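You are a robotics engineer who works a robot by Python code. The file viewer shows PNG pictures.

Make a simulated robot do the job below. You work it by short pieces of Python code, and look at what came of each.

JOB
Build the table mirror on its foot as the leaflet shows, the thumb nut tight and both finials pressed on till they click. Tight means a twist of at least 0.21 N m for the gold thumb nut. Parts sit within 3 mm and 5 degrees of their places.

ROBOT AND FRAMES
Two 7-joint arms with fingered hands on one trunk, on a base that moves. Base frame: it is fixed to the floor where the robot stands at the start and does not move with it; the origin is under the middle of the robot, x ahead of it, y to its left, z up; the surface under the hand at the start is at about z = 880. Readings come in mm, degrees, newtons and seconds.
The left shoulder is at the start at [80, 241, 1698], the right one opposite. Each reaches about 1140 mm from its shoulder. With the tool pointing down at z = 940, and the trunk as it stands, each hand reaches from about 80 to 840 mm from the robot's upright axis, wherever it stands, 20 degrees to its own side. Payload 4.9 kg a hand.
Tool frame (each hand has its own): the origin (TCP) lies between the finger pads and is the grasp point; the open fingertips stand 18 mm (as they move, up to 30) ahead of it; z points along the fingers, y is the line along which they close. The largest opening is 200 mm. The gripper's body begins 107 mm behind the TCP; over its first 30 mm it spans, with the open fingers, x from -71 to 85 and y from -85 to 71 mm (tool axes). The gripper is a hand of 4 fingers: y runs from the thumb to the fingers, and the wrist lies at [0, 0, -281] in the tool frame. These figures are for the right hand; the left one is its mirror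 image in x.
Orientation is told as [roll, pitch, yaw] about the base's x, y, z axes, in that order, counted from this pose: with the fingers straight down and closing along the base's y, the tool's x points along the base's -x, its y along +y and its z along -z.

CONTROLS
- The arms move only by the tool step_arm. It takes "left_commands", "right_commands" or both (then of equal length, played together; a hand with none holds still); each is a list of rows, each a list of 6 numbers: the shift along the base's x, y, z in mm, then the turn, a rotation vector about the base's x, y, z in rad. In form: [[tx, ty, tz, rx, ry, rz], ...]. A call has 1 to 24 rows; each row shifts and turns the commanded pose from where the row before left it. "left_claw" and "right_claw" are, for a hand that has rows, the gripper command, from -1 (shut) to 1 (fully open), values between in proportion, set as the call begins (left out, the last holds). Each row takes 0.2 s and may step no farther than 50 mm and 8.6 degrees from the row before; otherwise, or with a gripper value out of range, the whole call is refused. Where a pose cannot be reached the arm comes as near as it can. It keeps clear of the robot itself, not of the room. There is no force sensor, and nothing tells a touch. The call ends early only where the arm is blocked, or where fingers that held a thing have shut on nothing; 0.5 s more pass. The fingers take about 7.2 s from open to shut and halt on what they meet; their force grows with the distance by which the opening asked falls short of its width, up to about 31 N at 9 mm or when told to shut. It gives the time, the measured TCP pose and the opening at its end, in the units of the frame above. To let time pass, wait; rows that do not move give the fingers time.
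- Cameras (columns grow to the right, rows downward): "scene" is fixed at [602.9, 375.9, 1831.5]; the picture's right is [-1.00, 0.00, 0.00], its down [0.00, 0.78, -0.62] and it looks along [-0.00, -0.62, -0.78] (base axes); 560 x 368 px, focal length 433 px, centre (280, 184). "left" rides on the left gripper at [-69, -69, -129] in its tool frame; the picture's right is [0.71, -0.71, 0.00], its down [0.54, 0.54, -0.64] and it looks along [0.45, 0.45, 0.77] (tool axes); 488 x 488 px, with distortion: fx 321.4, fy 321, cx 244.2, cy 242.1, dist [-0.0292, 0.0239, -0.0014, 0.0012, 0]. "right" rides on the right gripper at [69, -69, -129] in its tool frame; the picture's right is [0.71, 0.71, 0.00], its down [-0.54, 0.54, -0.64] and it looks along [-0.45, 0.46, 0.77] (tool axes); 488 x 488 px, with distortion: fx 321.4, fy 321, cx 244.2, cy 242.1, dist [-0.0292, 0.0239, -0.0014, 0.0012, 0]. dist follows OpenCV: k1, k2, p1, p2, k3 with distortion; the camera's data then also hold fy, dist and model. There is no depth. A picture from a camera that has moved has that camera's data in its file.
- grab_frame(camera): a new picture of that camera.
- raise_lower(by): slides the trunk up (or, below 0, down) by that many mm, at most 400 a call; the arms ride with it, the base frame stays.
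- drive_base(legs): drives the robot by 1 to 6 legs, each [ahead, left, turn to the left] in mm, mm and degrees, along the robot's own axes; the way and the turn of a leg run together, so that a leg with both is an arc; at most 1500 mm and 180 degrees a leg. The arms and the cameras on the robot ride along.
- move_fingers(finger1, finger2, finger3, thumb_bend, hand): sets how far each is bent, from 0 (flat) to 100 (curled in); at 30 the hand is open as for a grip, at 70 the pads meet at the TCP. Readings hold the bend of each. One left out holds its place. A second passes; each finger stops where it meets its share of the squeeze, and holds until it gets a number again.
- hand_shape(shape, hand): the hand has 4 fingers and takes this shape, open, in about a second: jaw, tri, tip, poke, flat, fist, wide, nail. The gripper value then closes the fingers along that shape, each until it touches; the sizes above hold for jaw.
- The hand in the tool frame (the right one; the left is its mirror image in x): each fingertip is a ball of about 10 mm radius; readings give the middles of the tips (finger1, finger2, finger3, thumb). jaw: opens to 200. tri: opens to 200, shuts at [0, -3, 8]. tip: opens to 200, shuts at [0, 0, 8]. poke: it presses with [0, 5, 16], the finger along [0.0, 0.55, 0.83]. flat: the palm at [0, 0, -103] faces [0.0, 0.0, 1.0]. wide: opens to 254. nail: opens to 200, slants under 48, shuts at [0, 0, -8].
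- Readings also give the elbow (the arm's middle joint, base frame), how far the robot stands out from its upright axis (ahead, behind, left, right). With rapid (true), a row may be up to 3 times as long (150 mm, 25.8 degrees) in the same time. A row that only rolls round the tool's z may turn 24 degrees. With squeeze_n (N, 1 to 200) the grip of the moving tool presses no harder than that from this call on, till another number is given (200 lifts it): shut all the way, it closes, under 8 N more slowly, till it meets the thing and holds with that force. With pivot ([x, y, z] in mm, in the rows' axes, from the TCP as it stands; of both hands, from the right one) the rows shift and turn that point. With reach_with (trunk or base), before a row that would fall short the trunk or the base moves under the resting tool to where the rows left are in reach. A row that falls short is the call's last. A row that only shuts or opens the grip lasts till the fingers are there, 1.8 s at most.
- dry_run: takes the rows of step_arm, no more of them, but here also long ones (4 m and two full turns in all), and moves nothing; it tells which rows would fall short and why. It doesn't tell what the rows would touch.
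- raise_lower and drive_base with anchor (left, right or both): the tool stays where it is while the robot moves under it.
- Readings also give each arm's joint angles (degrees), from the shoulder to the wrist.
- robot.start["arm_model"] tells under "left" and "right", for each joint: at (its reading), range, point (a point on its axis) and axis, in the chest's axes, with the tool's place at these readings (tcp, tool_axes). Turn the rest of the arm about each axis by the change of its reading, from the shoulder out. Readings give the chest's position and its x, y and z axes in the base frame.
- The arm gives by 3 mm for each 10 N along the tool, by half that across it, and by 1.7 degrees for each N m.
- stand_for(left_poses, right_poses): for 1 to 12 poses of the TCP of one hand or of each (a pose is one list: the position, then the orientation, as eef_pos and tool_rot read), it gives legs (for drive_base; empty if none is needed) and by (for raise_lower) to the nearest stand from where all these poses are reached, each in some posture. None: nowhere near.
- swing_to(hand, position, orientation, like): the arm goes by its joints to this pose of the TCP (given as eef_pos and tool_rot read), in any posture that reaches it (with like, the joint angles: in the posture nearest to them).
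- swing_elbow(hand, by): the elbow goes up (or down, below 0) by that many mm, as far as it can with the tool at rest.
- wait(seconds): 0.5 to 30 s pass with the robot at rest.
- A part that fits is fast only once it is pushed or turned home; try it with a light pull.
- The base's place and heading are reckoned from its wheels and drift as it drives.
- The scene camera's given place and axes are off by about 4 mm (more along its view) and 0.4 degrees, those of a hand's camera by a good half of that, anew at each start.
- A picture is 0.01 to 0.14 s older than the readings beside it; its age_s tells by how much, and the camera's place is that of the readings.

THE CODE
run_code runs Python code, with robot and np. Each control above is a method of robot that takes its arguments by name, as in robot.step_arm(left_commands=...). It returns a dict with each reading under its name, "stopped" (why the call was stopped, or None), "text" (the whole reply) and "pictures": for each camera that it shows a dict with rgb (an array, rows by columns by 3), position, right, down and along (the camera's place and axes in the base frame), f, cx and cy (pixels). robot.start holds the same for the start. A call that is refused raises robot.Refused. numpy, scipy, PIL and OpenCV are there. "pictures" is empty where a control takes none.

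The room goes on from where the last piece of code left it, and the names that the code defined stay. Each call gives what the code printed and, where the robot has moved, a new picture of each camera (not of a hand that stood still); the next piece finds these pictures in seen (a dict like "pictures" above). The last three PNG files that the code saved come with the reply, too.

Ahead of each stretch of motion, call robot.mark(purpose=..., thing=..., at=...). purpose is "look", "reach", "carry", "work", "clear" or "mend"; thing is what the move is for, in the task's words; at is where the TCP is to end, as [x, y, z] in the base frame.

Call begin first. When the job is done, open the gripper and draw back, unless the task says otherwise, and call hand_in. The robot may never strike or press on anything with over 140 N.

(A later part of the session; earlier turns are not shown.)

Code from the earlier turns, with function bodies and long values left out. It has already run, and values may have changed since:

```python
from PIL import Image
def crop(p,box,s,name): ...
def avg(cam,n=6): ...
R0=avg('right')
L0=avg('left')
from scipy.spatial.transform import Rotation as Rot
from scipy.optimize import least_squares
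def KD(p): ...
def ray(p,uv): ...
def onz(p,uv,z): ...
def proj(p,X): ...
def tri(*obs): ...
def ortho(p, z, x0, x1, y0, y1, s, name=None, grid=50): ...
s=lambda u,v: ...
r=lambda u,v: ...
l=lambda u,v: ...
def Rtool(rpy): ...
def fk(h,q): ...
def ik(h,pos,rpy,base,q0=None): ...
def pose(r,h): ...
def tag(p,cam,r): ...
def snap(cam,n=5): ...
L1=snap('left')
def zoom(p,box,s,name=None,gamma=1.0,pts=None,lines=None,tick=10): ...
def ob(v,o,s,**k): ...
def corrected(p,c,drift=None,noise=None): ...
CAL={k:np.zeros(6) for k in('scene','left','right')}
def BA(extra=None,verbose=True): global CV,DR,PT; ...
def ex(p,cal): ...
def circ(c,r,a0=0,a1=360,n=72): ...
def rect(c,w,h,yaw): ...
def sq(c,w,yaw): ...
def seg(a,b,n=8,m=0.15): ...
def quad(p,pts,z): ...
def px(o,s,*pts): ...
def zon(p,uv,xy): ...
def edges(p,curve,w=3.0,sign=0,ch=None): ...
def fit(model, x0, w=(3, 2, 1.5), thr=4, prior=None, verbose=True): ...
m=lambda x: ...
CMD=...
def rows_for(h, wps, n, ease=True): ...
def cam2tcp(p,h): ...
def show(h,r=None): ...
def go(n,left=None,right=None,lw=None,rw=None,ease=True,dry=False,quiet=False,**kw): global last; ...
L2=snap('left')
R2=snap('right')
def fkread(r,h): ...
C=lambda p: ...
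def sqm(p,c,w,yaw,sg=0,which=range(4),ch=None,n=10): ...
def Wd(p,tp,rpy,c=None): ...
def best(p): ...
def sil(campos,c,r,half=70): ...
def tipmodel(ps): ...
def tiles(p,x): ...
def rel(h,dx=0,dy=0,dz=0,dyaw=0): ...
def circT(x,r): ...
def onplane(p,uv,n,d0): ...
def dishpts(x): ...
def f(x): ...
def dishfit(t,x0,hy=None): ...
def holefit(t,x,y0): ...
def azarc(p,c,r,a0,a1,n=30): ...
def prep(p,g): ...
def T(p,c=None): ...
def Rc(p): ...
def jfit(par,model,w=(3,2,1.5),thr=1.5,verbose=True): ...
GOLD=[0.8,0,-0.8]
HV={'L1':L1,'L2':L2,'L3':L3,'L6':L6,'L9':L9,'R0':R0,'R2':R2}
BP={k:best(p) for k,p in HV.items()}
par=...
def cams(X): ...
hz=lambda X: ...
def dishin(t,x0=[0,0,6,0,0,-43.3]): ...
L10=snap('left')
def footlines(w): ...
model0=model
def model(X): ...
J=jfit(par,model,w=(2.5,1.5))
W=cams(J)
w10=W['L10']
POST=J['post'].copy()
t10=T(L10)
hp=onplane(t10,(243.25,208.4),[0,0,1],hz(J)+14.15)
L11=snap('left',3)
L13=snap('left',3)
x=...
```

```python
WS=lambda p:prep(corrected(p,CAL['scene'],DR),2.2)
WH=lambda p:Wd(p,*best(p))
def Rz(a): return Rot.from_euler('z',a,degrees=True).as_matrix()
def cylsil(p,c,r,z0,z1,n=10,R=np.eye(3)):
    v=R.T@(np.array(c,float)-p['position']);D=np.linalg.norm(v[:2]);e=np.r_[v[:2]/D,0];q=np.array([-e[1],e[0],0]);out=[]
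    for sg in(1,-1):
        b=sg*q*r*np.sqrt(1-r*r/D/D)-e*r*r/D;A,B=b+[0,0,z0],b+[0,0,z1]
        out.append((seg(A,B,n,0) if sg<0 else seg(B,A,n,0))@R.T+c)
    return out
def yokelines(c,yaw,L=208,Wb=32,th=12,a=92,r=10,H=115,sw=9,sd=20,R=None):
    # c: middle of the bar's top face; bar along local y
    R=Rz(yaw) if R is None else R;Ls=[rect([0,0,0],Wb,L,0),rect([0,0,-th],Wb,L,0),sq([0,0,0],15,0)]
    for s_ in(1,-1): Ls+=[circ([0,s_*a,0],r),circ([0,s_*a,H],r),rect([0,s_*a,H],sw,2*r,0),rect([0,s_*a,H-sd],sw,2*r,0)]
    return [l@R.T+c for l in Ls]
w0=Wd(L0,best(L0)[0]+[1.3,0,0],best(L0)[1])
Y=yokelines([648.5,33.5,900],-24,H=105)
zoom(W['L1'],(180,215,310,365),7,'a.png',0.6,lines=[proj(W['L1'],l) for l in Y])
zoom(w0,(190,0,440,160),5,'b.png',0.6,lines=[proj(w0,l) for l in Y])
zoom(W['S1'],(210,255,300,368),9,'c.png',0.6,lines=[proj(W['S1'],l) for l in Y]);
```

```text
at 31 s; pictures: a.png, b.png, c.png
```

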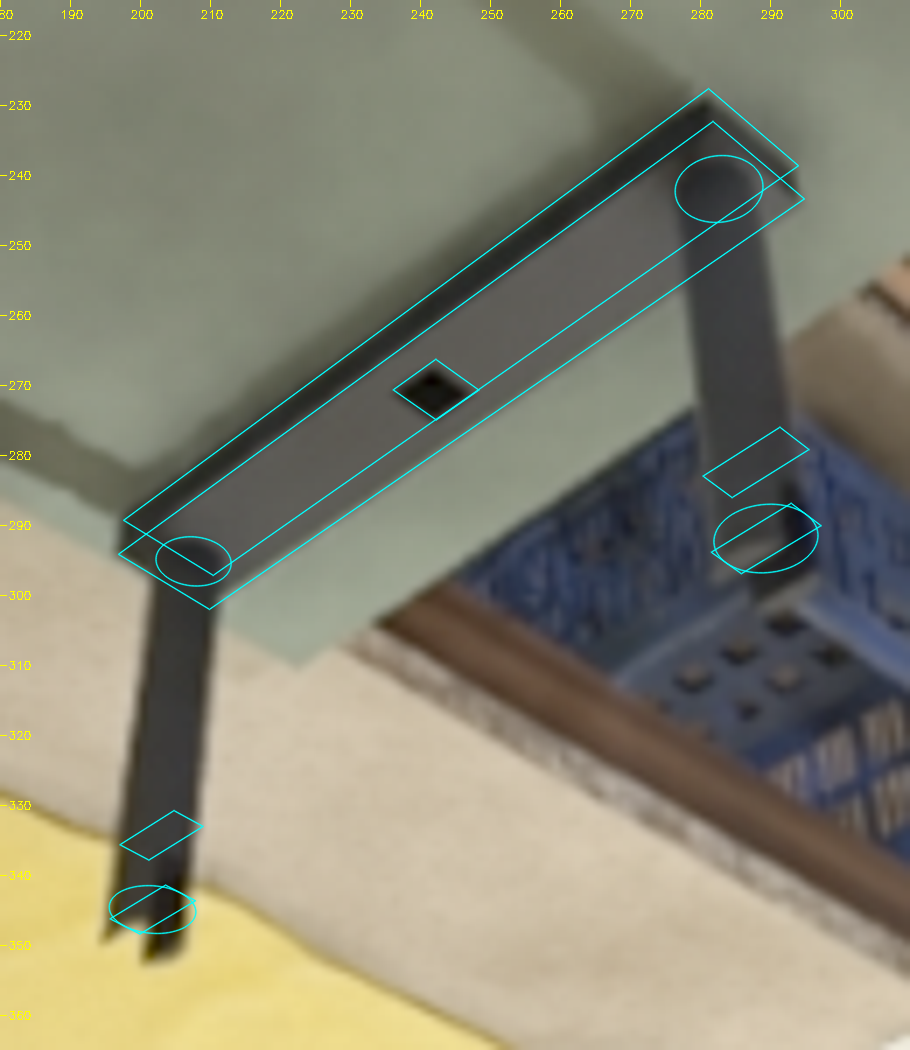

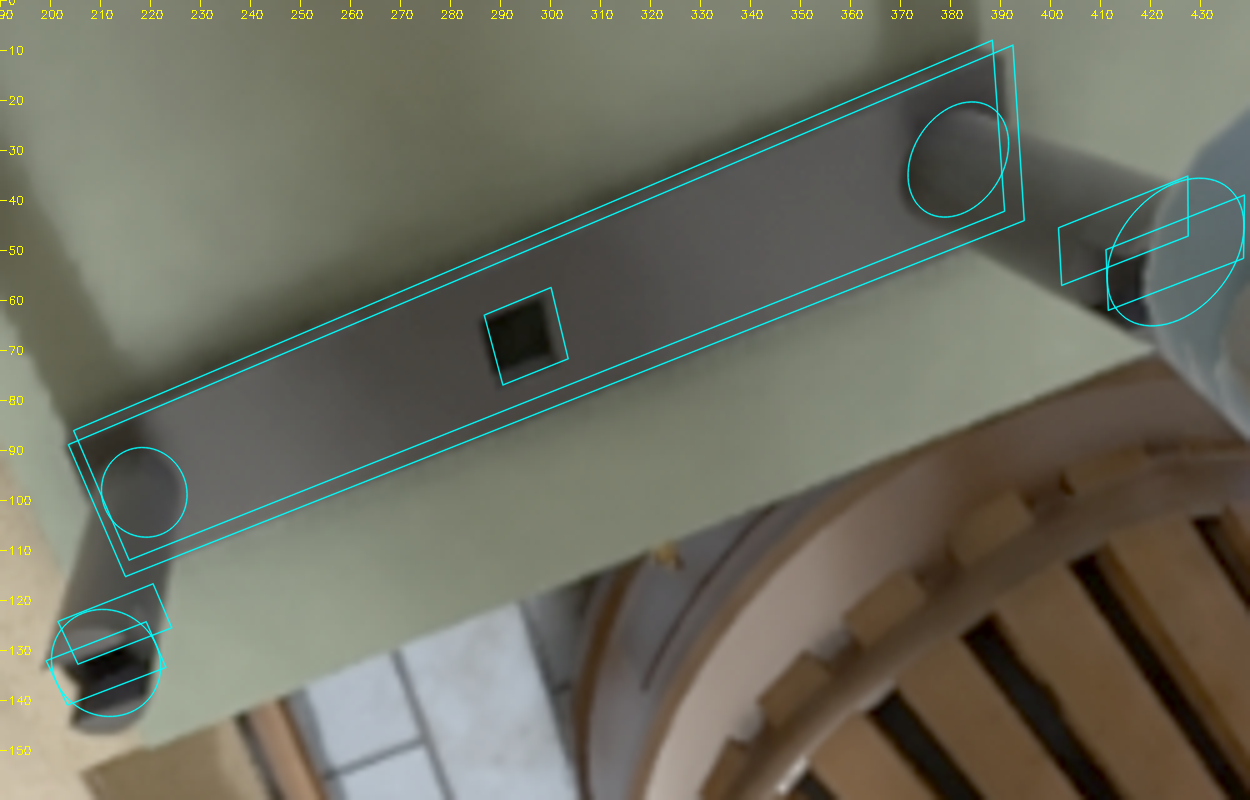

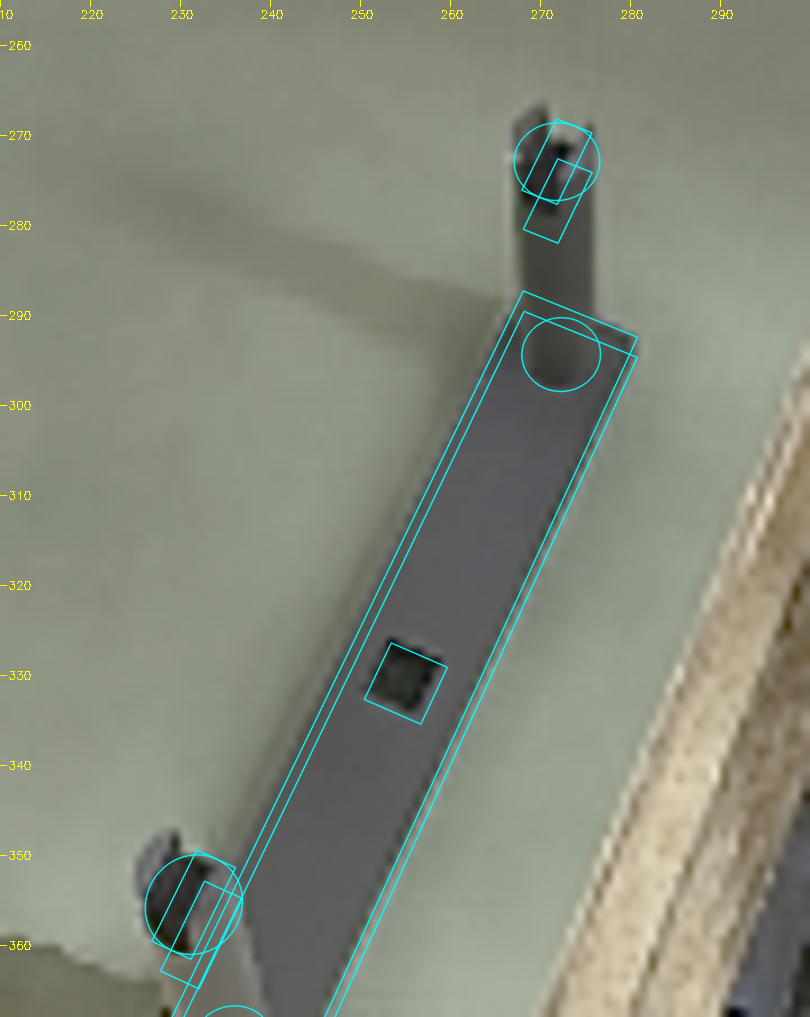

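```python
CMD['right']=[np.array([355.5,-786.7,1167.8]),np.array([0.1,0.1,-24.1])]
lp=[[567.5,-304,1000,-65.7],[580,-255,1045,-66],[640,5,1050,-69],[652,41,1000,-69]]
rp=[[590,-440,1130,-21],[680,-295,1040,-19],[688,-282,985,-19]]
go(24,left=lp,right=rp,dry=True)
robot.mark(purpose='reach',thing='sleeve',at=[688,-282,929])
go(24,left=lp,right=rp,lw=78,rw=56)
L15=snap('left');R3=snap('right');S4=snap('scene')
```

```text
every row is in reach
left fingertips at the last pose, as now bent (base frame): [[679.0, -25.0, 991.0], [721.0, 68.0, 991.0], [627.0, 109.0, 991.0], [586.0, 16.0, 991.0]]
right fingertips at the last pose, as now bent (base frame): [[584.0, -245.0, 978.0], [723.0, -177.0, 978.0], [791.0, -316.0, 978.0], [652.0, -384.0, 978.0]]
left t 36.6 cmd [ 652.   41. 1000.] [  0.   0. -69.] | read [653.9, 41.6, 999.0] [-0.1, -0.2, -68.8] w 78.5
   tips [[-48.9, -0.2, 8.1], [-0.1, 48.9, 8.3], [49.7, -0.5, 8.3], [0.0, -48.8, 8.8]] bend [54.0, 54.0, 54.0, 54.0] 
   q [-10.1, -8.8, 17.3, 108.4, 2.7, -99.7, 38.6] elbow [253.5, 167.9, 1251.5] chest [104.6, -49.3, 1697.3]
right t 36.6 cmd [ 688. -282.  985.] [  0.   0. -19.] | read [689.5, -280.9, 986.3] [-0.2, 0.3, -19.0] w 55.7
   tips [[37.3, 0.0, 7.7], [0.0, 37.8, 8.3], [-38.5, -0.1, 8.2], [0.6, -38.2, 8.2]] bend [59.0, 59.0, 59.0, 59.0] 
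   q [11.9, 31.9, -64.2, 71.4, 28.3, -87.0, -48.3] elbow [301.3, -418.1, 1331.3] chest [104.6, -49.3, 1697.3]
at 37 s; pictures: scene, right, left
```

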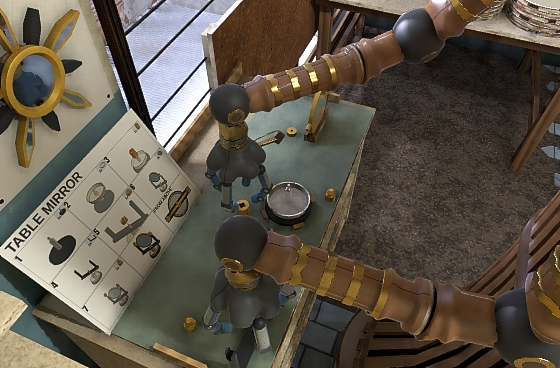

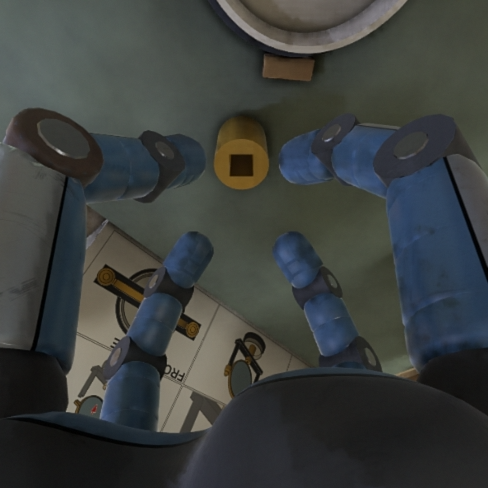

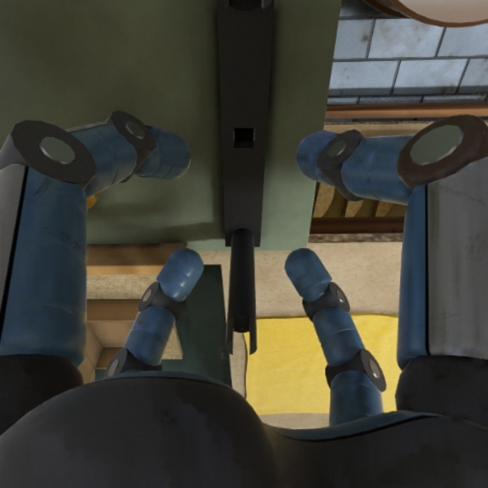

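```python
w3=WH(R3);w15=WH(L15);print(best(R3),best(L15))
def camaz(p,c): v=np.array(c)-p['position'];return np.degrees(np.arctan2(v[1],v[0]))
def sleevem(w,x,R=np.eye(3),up=1):
    c=np.array(x[:3]);a=camaz(w,c);Q=sq([0,0,0],15.06,x[3])@R.T+c
    return [(w,seg(Q[i],Q[i+1],10),-up) for i in range(4)]+[(w,circ([0,0,0],16.8,a-85,a+85,24)@R.T+c,up,GOLD),(w,circ([0,0,-41.6*up],16.8,a+110,a+250,20)@R.T+c,up,GOLD)]
xs=fit(lambda x:sleevem(w3,x),[*onz(w3,(242,166),929.5),26],w=(4,3,2,1.5),thr=1.5)
print('on z',onz(w3,proj(w3,xs[:3])[0],929.45))
xd=fit(lambda x:[(w3,circ(x,56.18,-75,40,40),1)],[*POST,928.1],w=(4,3,2),thr=1.5)
zoom(w3,(190,0,420,205),5,'a.png',0.7,lines=[proj(w3,m[1]) for m in sleevem(w3,xs)]+[proj(w3,circ(xd,56.18,-90,60))])
Y=yokelines([649.5,33.5,902],-24,H=110)
zoom(w15,(200,0,290,190),6,'b.png',0.5,lines=[proj(w15,l) for l in Y])
zoom(w15,(200,190,290,380),6,'c.png',0.5,lines=[proj(w15,l) for l in Y]);
```

```text
(array([ 689.88, -280.83,  986.23]), array([ -0.15,   0.2 , -19.03])) (array([653.66,  41.62, 998.77]), array([ -0.02,  -0.16, -68.83]))
fit [ 685.75 -284.68  931.86   26.54] n 77 med 0.11 sd [0.18 0.09 0.36 0.74]
on z [ 686.84 -284.18  929.45]
fit [ 571.28 -307.2   909.23] n 15 med 0.23 sd [0.42 0.3  3.01]
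at 37 s; pictures: a.png, b.png, c.png
```

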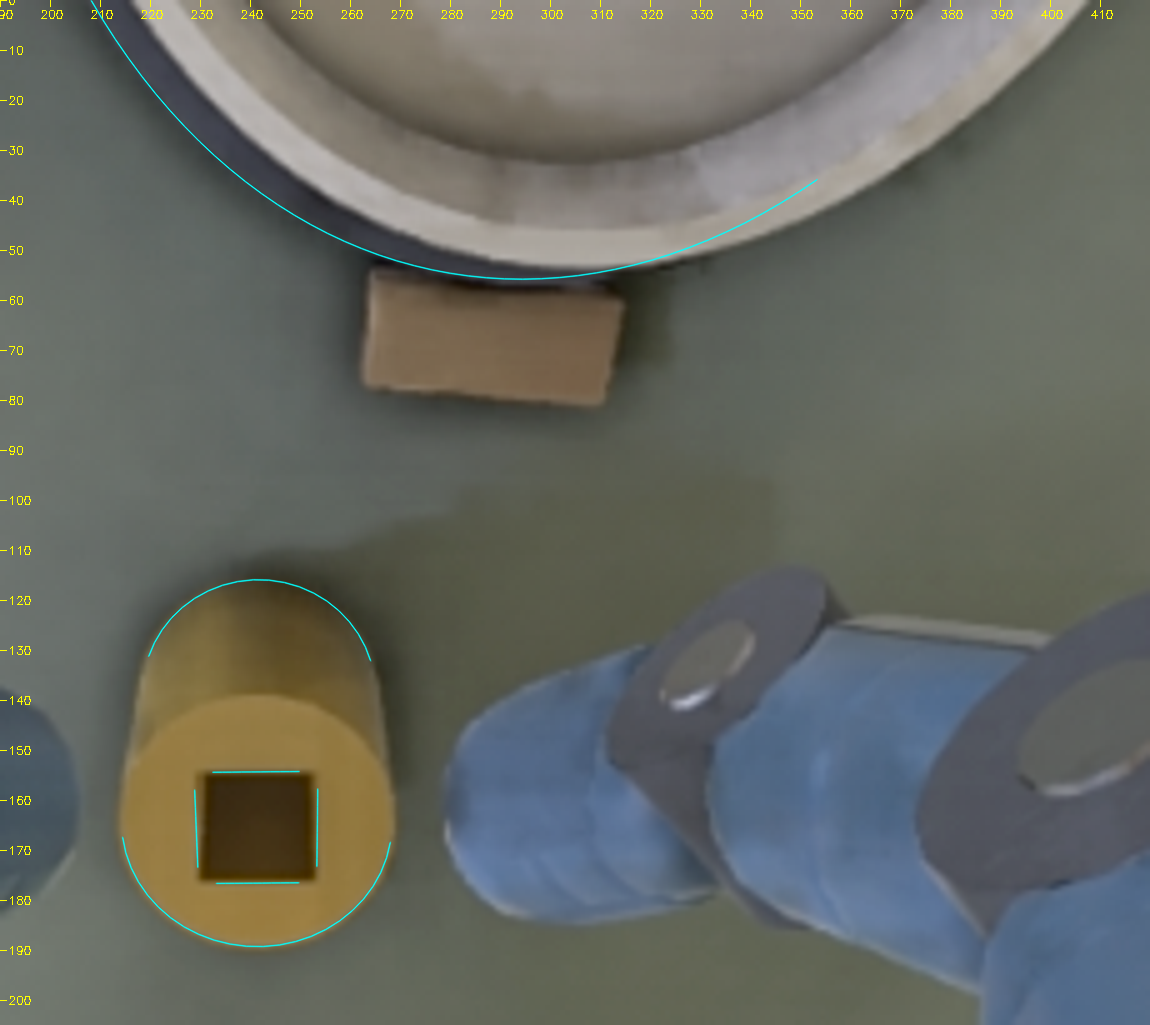

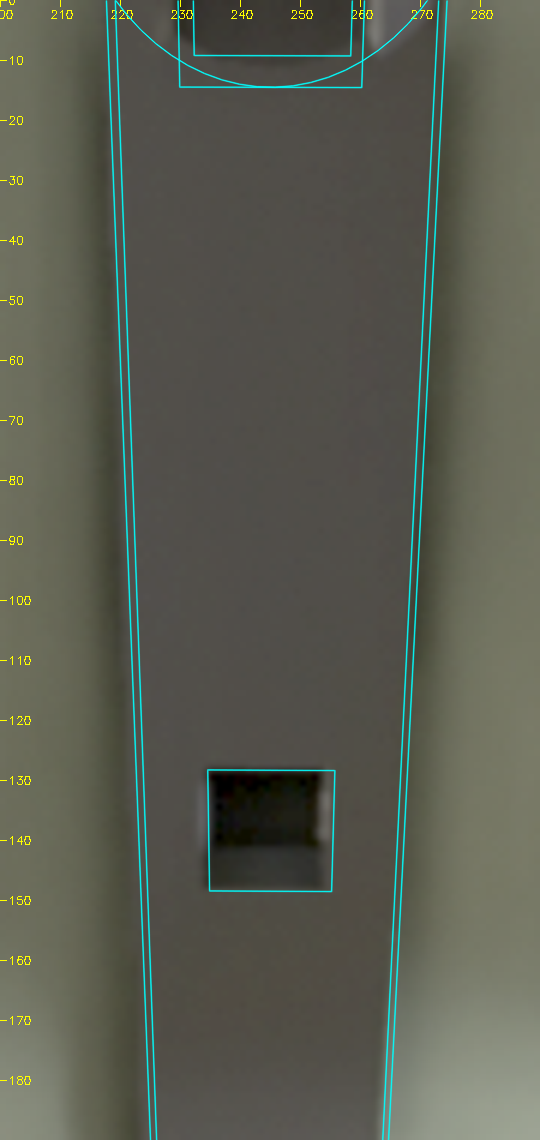

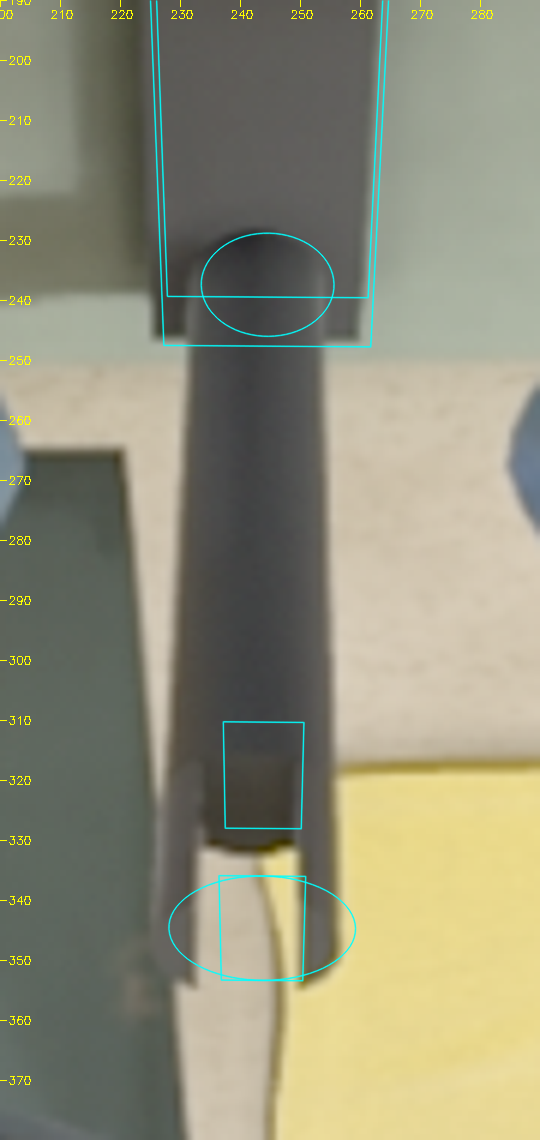

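```python
def tipmodel(ps):
    def m(x):
        out=[]
        for p,idx in ps:
            q=T(p,x[:6]);tp=p['tips'];r=np.linalg.norm(tp[:,:2],axis=1).mean()
            for i in idx:
                t=np.r_[np.round(tp[i,:2]/r)*r,8.];out.append((q,sil(q['position'],t,x[6],60),0))
        return out
    return m
xl=fit(tipmodel([(L1,[1,2]),(L2,range(4)),(L15,range(4))]),[*CAL['left'],10.5],w=(5,3,2),thr=1.5,prior=[.5,.5,.7,.02,.02,.03,1])
xr=fit(tipmodel([(R0,[1,2]),(R2,[1,2]),(R3,range(4))]),[*CAL['right'],10.5],w=(6,4,3,2),thr=1.5,prior=[.5,.5,.7,.02,.02,.03,1])
Image.fromarray(np.vstack([tiles(L15,xl),tiles(R3,xr)])).save('a.png')
def yokem(w,X,R,c,parts):
    M=[];tr=lambda P:np.array(P,float)@R.T+c
    a,H,sw,hb,hl=X['a'],X['H'],X['sw'],X['wb']/2,X['L']/2
    if 'hole' in parts: Q=tr(sq([0,0,0],15.06,0));M+=[(w,seg(Q[i],Q[i+1],6),0) for i in range(4)]
    if 'end' in parts: M+=[(w,tr(seg([s_*11,hl,0],[s_*hb,hl,0],4)),0) for s_ in(1,-1)]+[(w,tr(seg([s_*hb,60,0],[s_*hb,hl,0],8)),0) for s_ in(1,-1)]
    for nm,s_ in(('far',1),('near',-1)):
        if nm in parts: M+=[(w,l,0) for l in cylsil(w,tr([0,s_*a,0]),X['r'],25,H-5,12,R)]
    if 'slot' in parts:
        yy=a+np.sqrt(X['r']**2-sw**2/4)
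        M+=[(w,tr(seg([s_*sw/2,yy,H-X['sd']],[s_*sw/2,yy,H],6,.25)),0) for s_ in(1,-1)]+[(w,tr(circ([0,a,H-X['sd']],X['r'],70,110,5)),0)]+[(w,tr(circ([0,a,H],X['r'],b,b+30,4)),0) for b in(15,135)]
    return M
yp=dict(c=([650,33.5,902],3),yaw=(-24.5,2),a=(92,2),H=(111,3),sw=(10.5,1),sd=(18,2),wb=(32,1),L=(207,3),r=(10,.5),d=([0,0,0],.7))
def ym(X):
    R=Rz(X['yaw']);w=Wd(L15,best(L15)[0]+X['d'],best(L15)[1])
    M=yokem(w,X,R,X['c'],('hole','end','far','slot'))+yokem(W['L1'],X,R,X['c'],('hole','far','near'))+yokem(W['S1'],X,R,X['c'],('hole','near'))
    Q=rect([0,0,0],X['wb'],X['L'],0)@R.T+X['c'];M+=[(W['L1'],seg(Q[1],Q[2],14),0),(W['S1'],seg(Q[1],Q[2],14)[4:],0)]
    return M,[]
YK=jfit(yp,ym)
ydim=dict(L=YK['L'],Wb=YK['wb'],th=YK['c'][2]-887.9,a=YK['a'],r=YK['r'],H=YK['H'],sw=YK['sw'],sd=YK['sd'])
w=Wd(L15,best(L15)[0]+YK['d'],best(L15)[1]);Y=yokelines(YK['c'],YK['yaw'],**ydim)
Image.fromarray(np.hstack([zoom(w,(200,0,290,190),6,None,0.5,lines=[proj(w,l) for l in Y]),zoom(w,(200,190,290,380),6,None,0.5,lines=[proj(w,l) for l in Y])])).save('b.png')
zoom(W['L1'],(180,215,310,365),7,'c.png',0.6,lines=[proj(W['L1'],l) for l in Y]);
```

```text
fit [ 0.79 -0.62 -0.19  0.11 -0.19 -0.04 10.82] n 205 med 0.33 sd [0.07 0.12 0.11 0.02 0.02 0.03 0.07]
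fit [ 0.88  3.23  6.48  0.1  -0.   -0.01 10.49] n 169 med 0.28 sd [0.07 0.34 0.19 0.09 0.02 0.02 0.06]
n 210 med px 0.11
  c [649.64  32.68 902.46] +- [0.1  0.19 0.24]
  yaw -24.5 +- 0.15
  a 91.06 +- 0.31
  H 113.14 +- 0.75
  sw 10.78 +- 0.15
  sd 18.07 +- 0.25
  wb 32.51 +- 0.24
  L 207.76 +- 1.55
  r 9.95 +- 0.06
  d [-0.17  0.39  0.05] +- [0.36 0.58 0.63]
at 37 s; pictures: a.png, b.png, c.png
```

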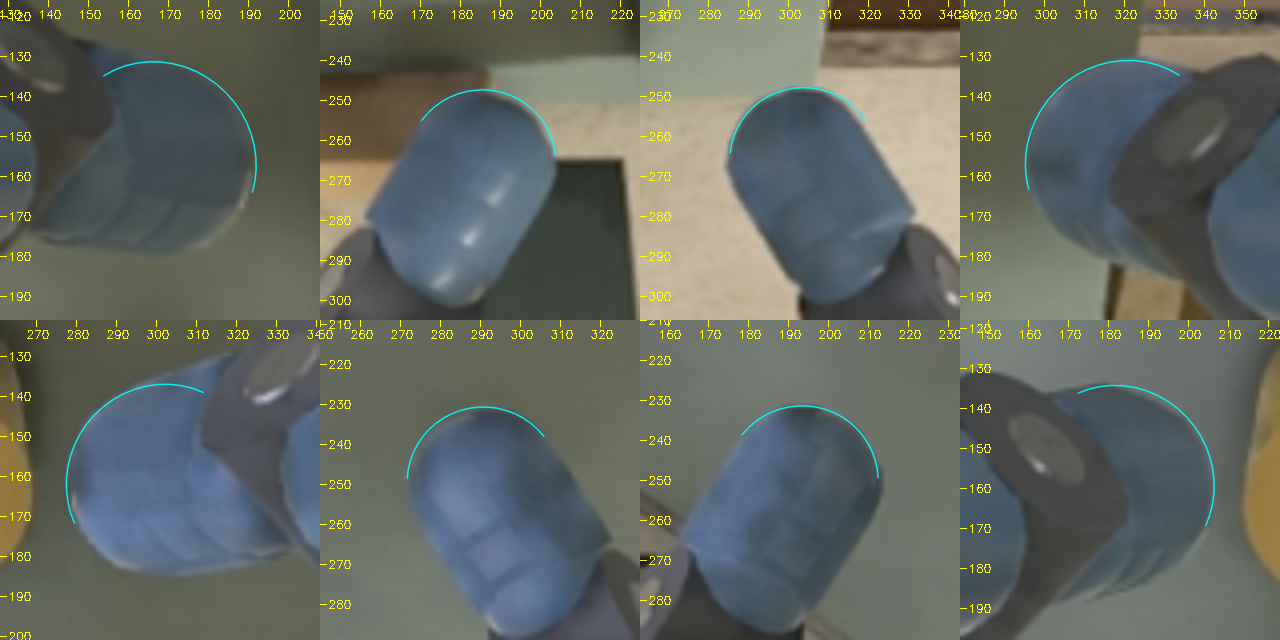

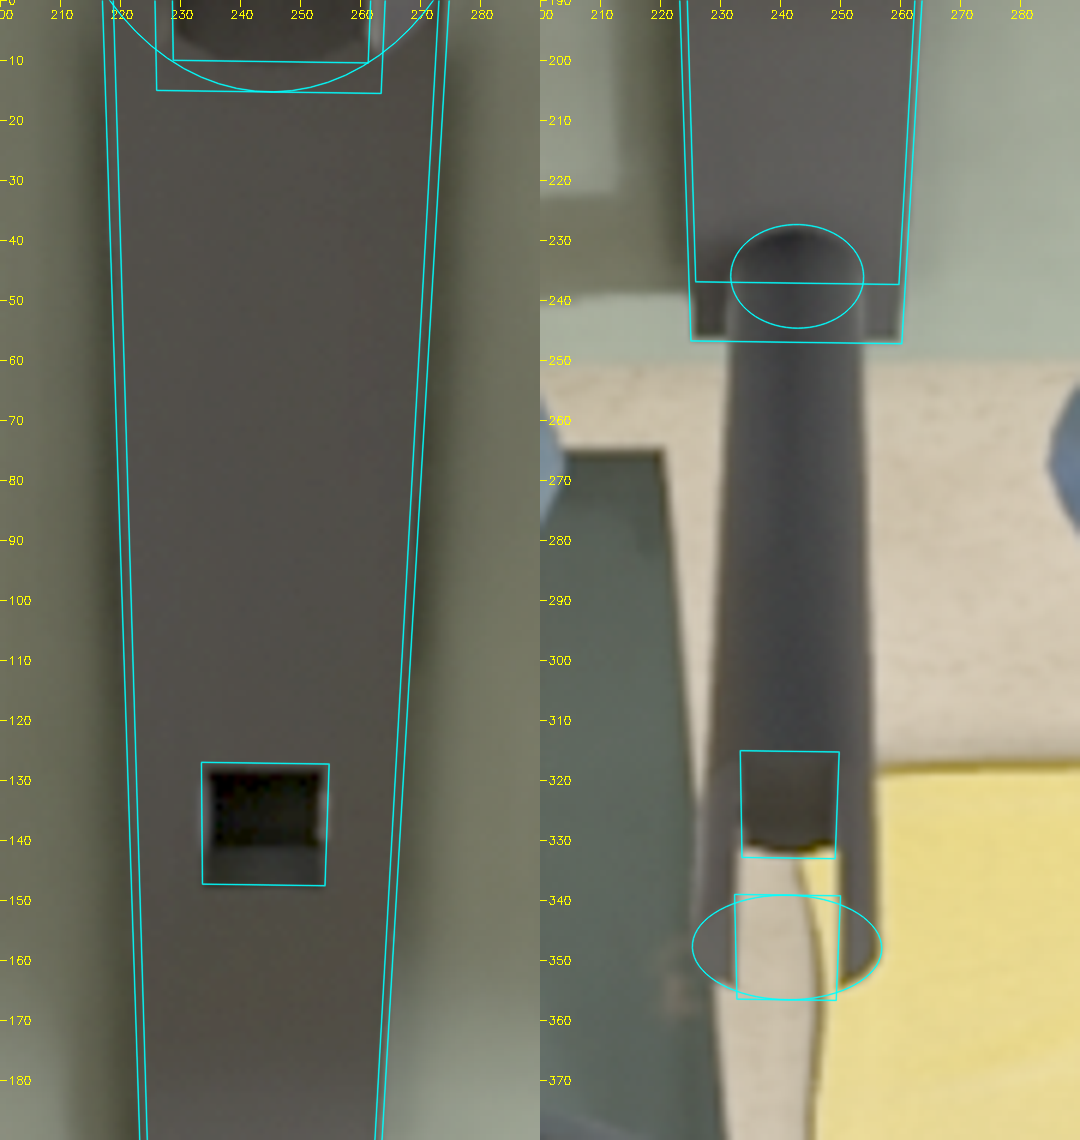

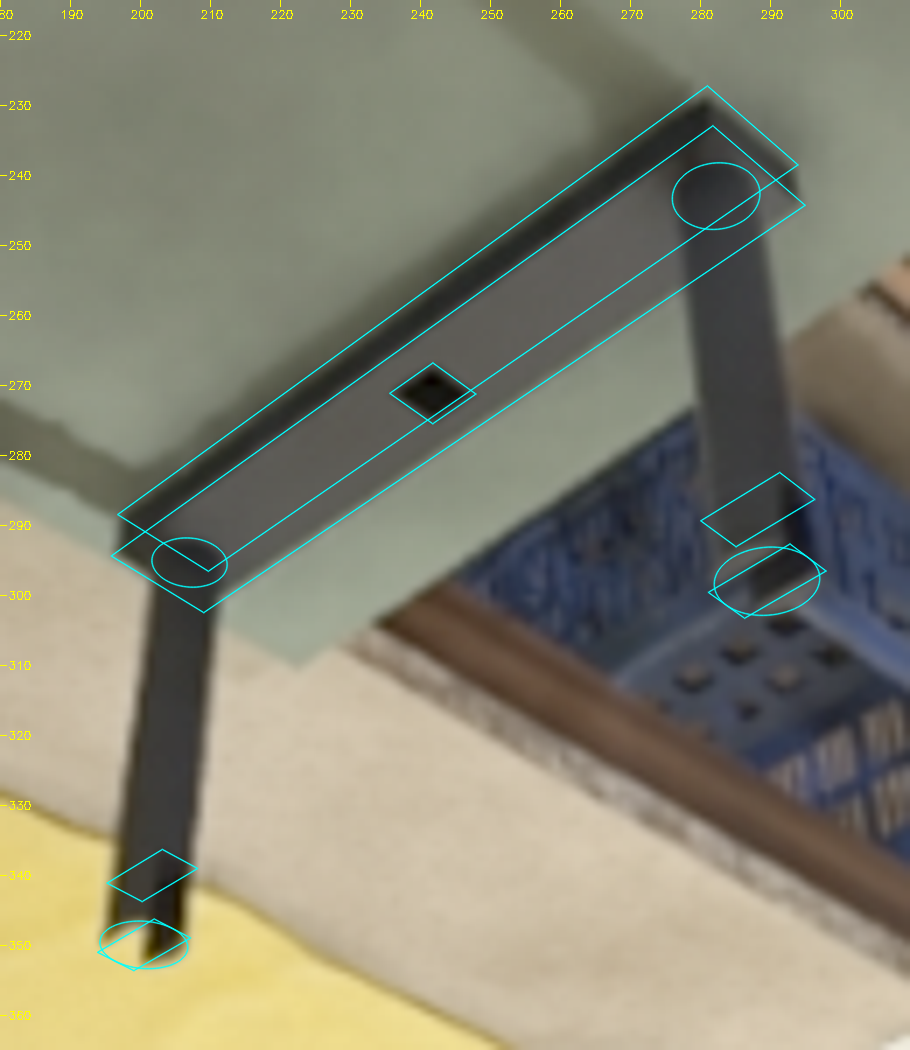

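```python
CAL['right']=np.array([0.9,2.2,5.2,0.05,0,-0.05])
w3=WH(R3);xs=fit(lambda x:sleevem(w3,x),[*onz(w3,(242,166),929.5),26],w=(4,3,2,1.5),thr=1.5)
ps=onz(w3,proj(w3,xs[:3])[0],929.45);dr=ps+[0,0,-1]-w3['tp']
dl=YK['c']+Rz(YK['yaw'])@[0,7,5.8]-w['tp'];print(dr,dl)
robot.mark(purpose='reach',thing='sleeve',at=[688,-282,928.5])
go(9,left=[rel('left',dl[0],dl[1],-25,-0.6),rel('left',*dl,-0.6)],right=[rel('right',dr[0],dr[1],-20),rel('right',*dr)])
L16=snap('left',3);R4=snap('right',3);print(best(L16),best(R4))
w4=WH(R4);xs=fit(lambda x:sleevem(w4,x),[*ps,26],w=(4,3,2,1.5),thr=1.5)
```

```text
fit [ 689.16 -282.15  929.19   26.48] n 77 med 0.12 sd [0.17 0.08 0.35 0.73]
[ -0.84  -1.38 -57.78] [ -0.95  -2.96 -90.56]
left t 38.7 cmd [651.05  38.04 909.44] [  0.    0.  -69.6] | read [652.5, 39.7, 911.3] [0.1, -0.1, -69.3] w 78.5
   tips [[-48.9, -0.2, 8.1], [-0.8, 47.8, 7.8], [49.7, -0.5, 8.3], [0.0, -48.8, 8.8]] bend [54.0, 55.0, 54.0, 54.0] 
   q [-10.0, -8.5, 16.4, 96.0, 2.3, -87.7, 38.4] elbow [255.6, 162.0, 1247.0] chest [104.3, -51.4, 1698.1]
right t 38.7 cmd [ 687.16 -283.38  927.22] [  0.   0. -19.] | read [687.7, -279.9, 929.9] [-0.2, 0.3, -19.0] w 55.7
   tips [[37.3, 0.0, 7.7], [0.0, 37.8, 8.3], [-38.5, -0.1, 8.2], [0.6, -38.2, 8.2]] bend [59.0, 59.0, 59.0, 59.0] 
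   q [8.2, 31.7, -63.3, 61.7, 28.5, -78.9, -49.9] elbow [307.8, -403.6, 1328.4] chest [104.3, -51.4, 1698.1]
(array([651.82,  39.75, 911.28]), array([  0.09,  -0.06, -69.32])) (array([ 687.11, -279.92,  929.42]), array([ -0.21,   0.23, -18.96]))
fit [ 688.67 -280.52  930.74   26.31] n 71 med 0.11 sd [0.2  0.09 0.27 0.6 ]
at 39 s; pictures: scene, right, left
```

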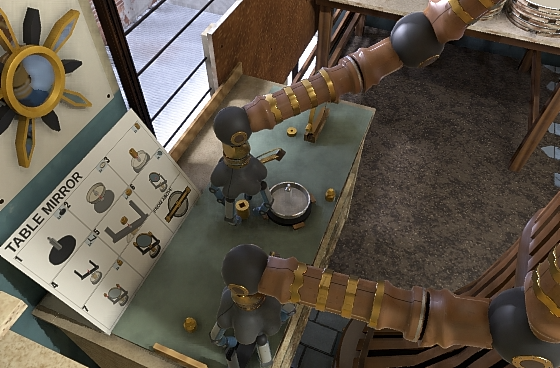

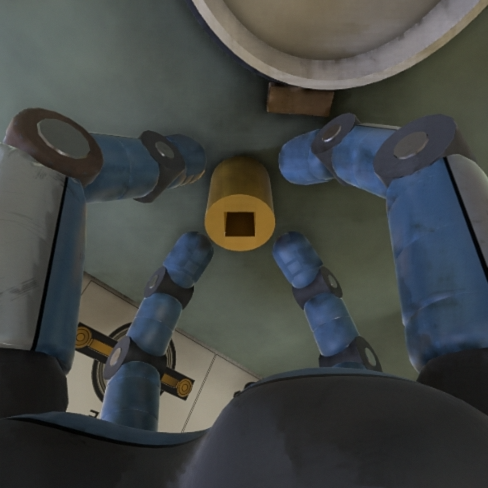

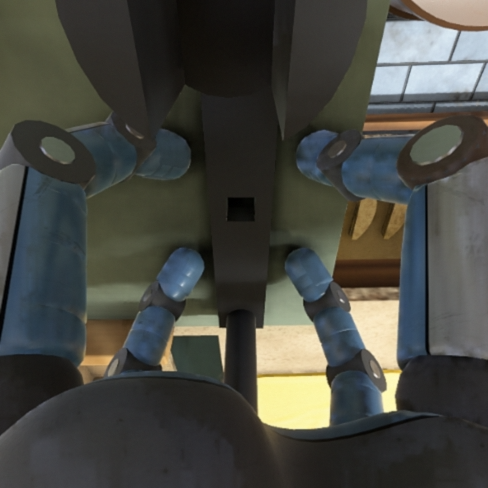

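```python
w16=WH(L16)
def nearm(w,X,R,c):
    tr=lambda P:np.array(P,float)@R.T+c;a,H,sw,r=X['a'],X['H'],X['sw'],X['r'];yy=-a+np.sqrt(r*r-sw*sw/4)
    return [(w,tr(circ([0,-a,H],r,b,b+35,8)),0) for b in(5,140)]+[(w,tr(seg([s_*sw/2,yy,H-X['sd']],[s_*sw/2,yy,H],6,.2)),0) for s_ in(1,-1)]
def yfit(w,c0,yaw0,tilt=0.05,verbose=True,w_=(8,5,3,2)):
    yp=dict(c=(c0,4),yaw=(yaw0,2),t=([0,0],tilt),H=(YK['H'],.7 if tilt<.1 else .01),a=(YK['a'],.3 if tilt<.1 else .01),sw=(YK['sw'],.2 if tilt<.1 else .01))
    def ym(X):
        R=Rz(X['yaw'])@Rot.from_rotvec(np.radians([*X['t'],0])).as_matrix();D={**YK,**X}
        return yokem(w,D,R,X['c'],('hole','end'))+[(w,l,0) for l in cylsil(w,R@[0,D['a'],0]+X['c'],D['r'],15,50,8,R)]+nearm(w,D,R,X['c']),[]
    X=jfit(yp,ym,w=w_,thr=0.8,verbose=verbose);X['R']=Rz(X['yaw'])@Rot.from_rotvec(np.radians([*X['t'],0])).as_matrix()
    zoom(w,(30,0,410,400),3,'a.png',0.5,lines=[proj(w,m[1]) for m in ym(X)[0]]);return X
pr=[(146,133),(283,141)]
for z in(1013,1015,1017): 
    A,B=[onz(w16,u,z) for u in pr];print(z,A,B,np.linalg.norm(A-B))
c0=onz(w16,(241,209.5),902.5);print(c0)
X=yfit(w16,c0,-24.5,w_=(16,10,5,3,2))
print('in tool',w16['tR'].T@(X['c']-w16['tp']),'rel yoke axes',Rz(X['yaw']).T@(w16['tp']-X['c']))
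```

```text
1013 [ 621.66  -44.87 1013.  ] [ 611.1   -39.32 1013.  ] 11.936611284686808
1015 [ 620.77  -45.31 1015.  ] [ 610.97  -40.16 1015.  ] 11.06159953903181
1017 [ 619.87  -45.75 1017.  ] [ 610.85  -41.01 1017.  ] 10.186587793377011
[650.11  33.03 902.5 ]
n 84 med px 0.2
  c [650.38  33.34 902.03] +- [0.09 0.17 0.25]
  yaw -24.53 +- 0.03
  t [ 0.01 -0.01] +- [0.05 0.05]
  H 112.91 +- 0.3
  a 91.44 +- 0.17
  sw 10.77 +- 0.05
in tool [-5.48 -3.63  9.25] rel yoke axes [-1.35  6.44  9.25]
at 39 s; pictures: a.png
```

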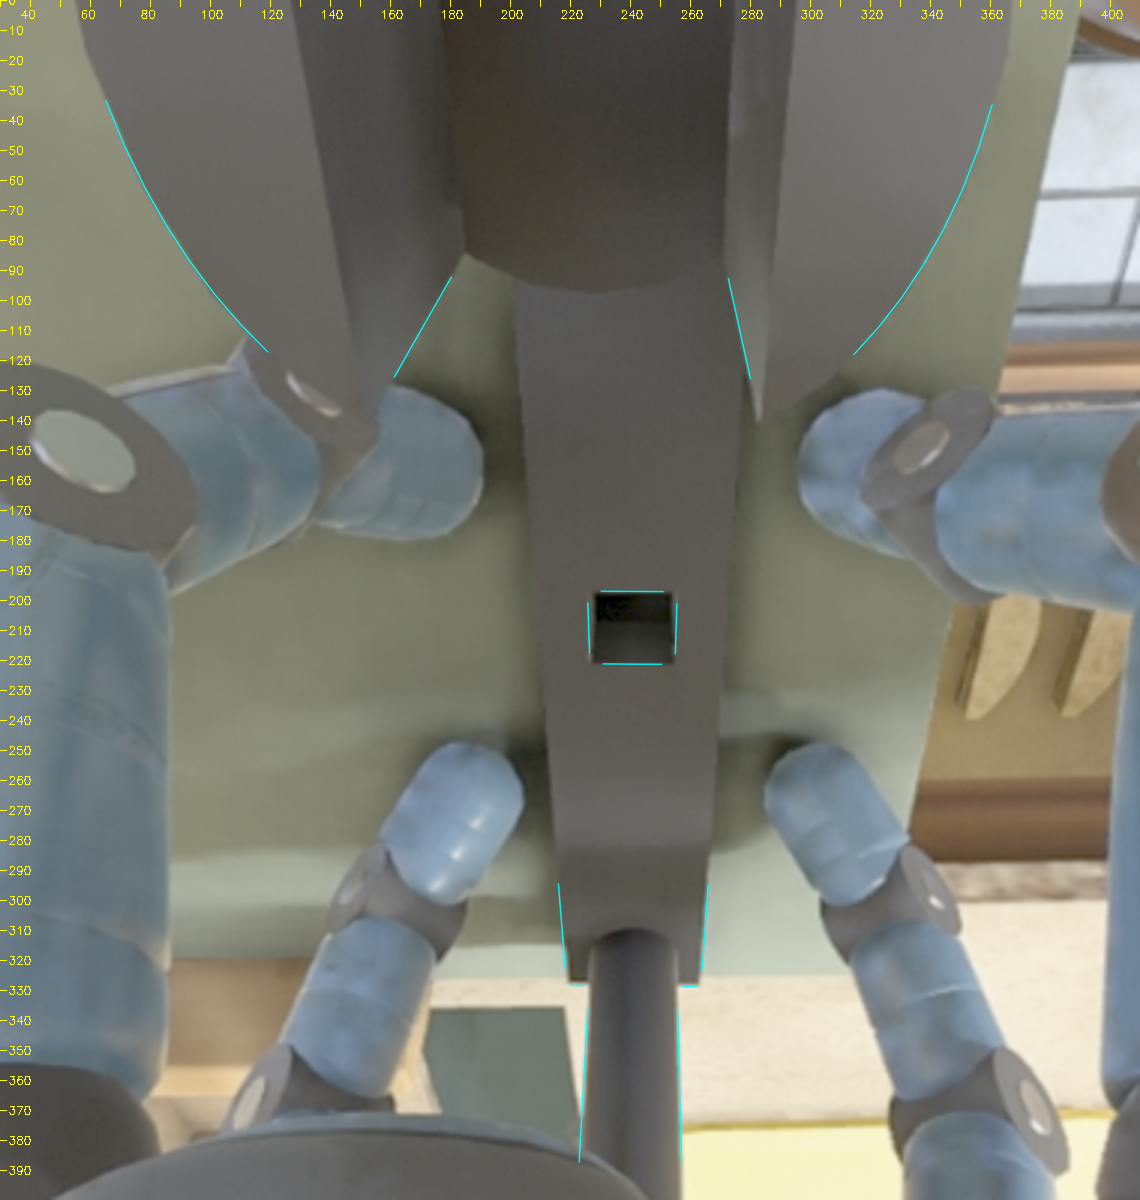

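```python
YK.update(a=91.3,H=112.8);ZT=889.7
go(2,left=[rel('left',1.2,-0.5,-3.4)],right=[rel('right',1.3,-0.6,0)],quiet=True)
go(1,left=[],right=[],lw=46,rw=29,squeeze_n=20)
L17=snap('left',3);R5=snap('right',3);print(best(L17),best(R5))
w5=WH(R5);xs=fit(lambda x:sleevem(w5,x),xs,w=(4,3,2,1.5),thr=1.5)
w17=WH(L17);X=yfit(w17,w17['tp']+w17['tR']@[-4.6,-4.6,6],-24.5,tilt=1,w_=(20,12,6,3,2));print('in tool',w17['tR'].T@(X['c']-w17['tp']))
```

```text
left t 42.4 cmd [652.25  37.54 906.04] [  0.    0.  -69.6] | read [651.7, 36.6, 910.3] [-0.6, 0.0, -69.5] w 50.3
   tips [[-28.9, 5.1, 5.5], [-3.5, 27.6, 4.9], [29.1, -5.0, 4.6], [0.3, -30.1, 5.3]] bend [63.0, 64.0, 64.0, 61.0] 
   q [-9.9, -8.1, 16.6, 95.4, 2.7, -88.0, 37.9] elbow [258.6, 161.3, 1251.8] chest [103.4, -51.3, 1698.5]
right t 42.4 cmd [ 688.46 -283.98  927.22] [  0.   0. -19.] | read [689.7, -281.9, 928.8] [-0.2, 0.3, -19.0] w 35.5
   tips [[22.8, 0.0, 6.1], [-0.3, 24.0, 6.2], [-24.2, 0.2, 5.9], [-0.1, -23.5, 6.1]] bend [65.0, 65.0, 65.0, 63.0] 
   q [7.8, 32.1, -63.1, 61.1, 28.8, -78.6, -50.0] elbow [311.0, -402.9, 1332.5] chest [103.4, -51.3, 1698.5]
(array([650.86,  37.2 , 910.1 ]), array([ -0.56,   0.01, -69.52])) (array([ 690.17, -281.4 ,  929.28]), array([ -0.13,   0.22, -18.99]))
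fit [ 691.97 -280.81  931.22   26.09] n 71 med 0.13 sd [0.18 0.09 0.25 0.58]
n 71 med px 0.19
  c [648.93  31.35 903.87] +- [0.09 0.06 0.05]
  yaw -20.54 +- 0.05
  t [-0.44  0.07] +- [0.02 0.08]
  H 112.8 +- 0.01
  a 91.3 +- 0.01
  sw 10.78 +- 0.01
in tool [-4.8  -3.8   6.27]
at 42 s; pictures: scene, right, left, a.png
```

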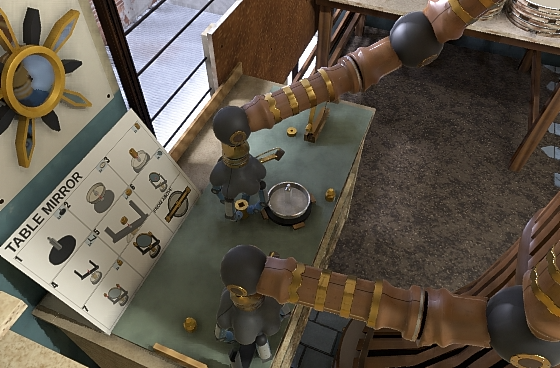

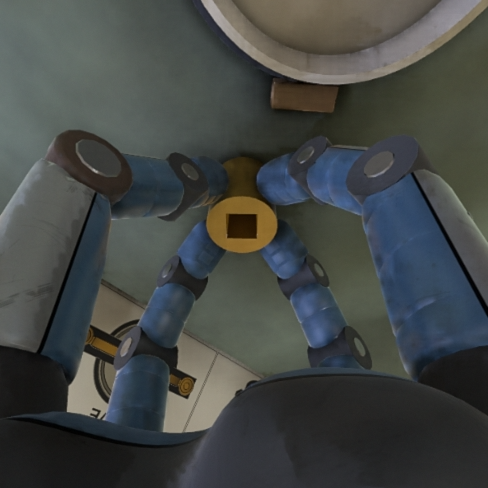

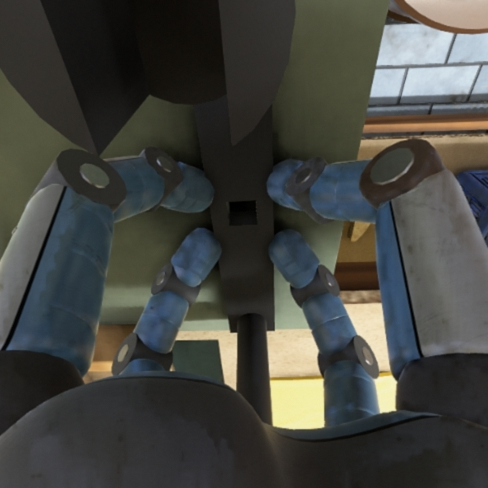

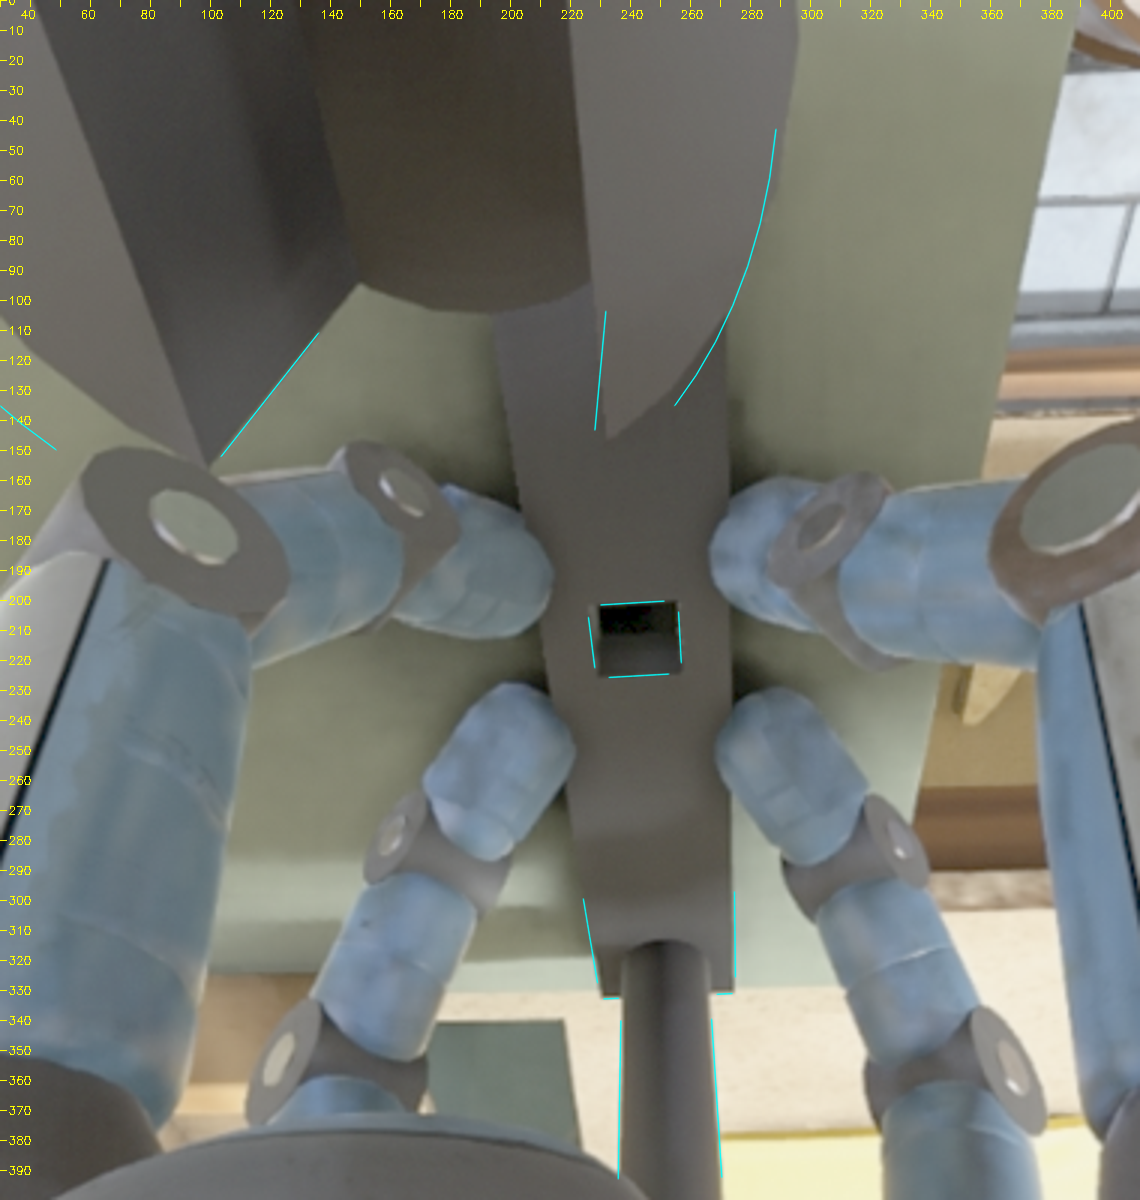

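```python
def ypnp(w,obs,c0,yaw0):
    yy=-YK['a']+np.sqrt(YK['r']**2-YK['sw']**2/4);s2=YK['sw']/2;H=YK['H']
    P=dict(pl=[s2,yy,H],pr=[-s2,yy,H],sl=[s2,yy,H-YK['sd']],sr=[-s2,yy,H-YK['sd']],h=[0,0,0],el=[16.2,YK['L']/2,0],er=[-16.2,YK['L']/2,0])
    def f(x):
        R=Rz(x[3])@Rot.from_rotvec(np.radians([x[4],x[5],0])).as_matrix()
        return np.concatenate([(proj(w,R@P[k]+x[:3])[0]-u)*(0.3 if k[0] in 'ps' else 1) for k,u in obs.items()])
    s_=least_squares(f,[*c0,yaw0,0,0]);print('pnp',s_.x,s_.fun.round(1));return s_.x
x=ypnp(w17,dict(pl=(99.5,155),pr=(232,146.5),sl=(150,94),h=(243,213),el=(230,332),er=(274,330)),X['c'],-21)
def yfit(w,x0,w_=(6,4,3,2),name='a.png'):
    yp=dict(c=(x0[:3],4),yaw=(x0[3],2),t=(x0[4:6],2))
    def ym(X):
        R=Rz(X['yaw'])@Rot.from_rotvec(np.radians([*X['t'],0])).as_matrix();D=YK
        return yokem(w,D,R,X['c'],('hole','end'))+[(w,l,0) for l in cylsil(w,R@[0,D['a'],0]+X['c'],D['r'],15,50,8,R)]+nearm(w,D,R,X['c']),[]
    X=jfit(yp,ym,w=w_,thr=0.8)
    zoom(w,(0,0,420,420),2.5,name,0.5,lines=[proj(w,m[1]) for m in ym(X)[0]]);print('in tool',w['tR'].T@(X['c']-w['tp']));return np.r_[X['c'],X['yaw'],X['t']]
xy=yfit(w17,x)
S6=snap('scene');zoom(S6,(200,250,310,368),9,'b.png',0.6);zoom(R5,(190,140,300,270),8,'c.png',0.7);
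```

```text
pnp [648.7   31.82 902.28 -20.96  -0.07   0.4 ] [ 0.1  0.  -0.2  0.2  0.2 -0.1 -0.3 -0.7 -0.3  0.   0.5  0.6]
n 78 med px 0.17
  c [649.    31.83 902.92] +- [0.11 0.07 0.06]
  yaw -20.64 +- 0.06
  t [ 0.04 -0.07] +- [0.03 0.11]
in tool [-4.37 -3.55  7.22]
at 42 s; pictures: a.png, b.png, c.png
```

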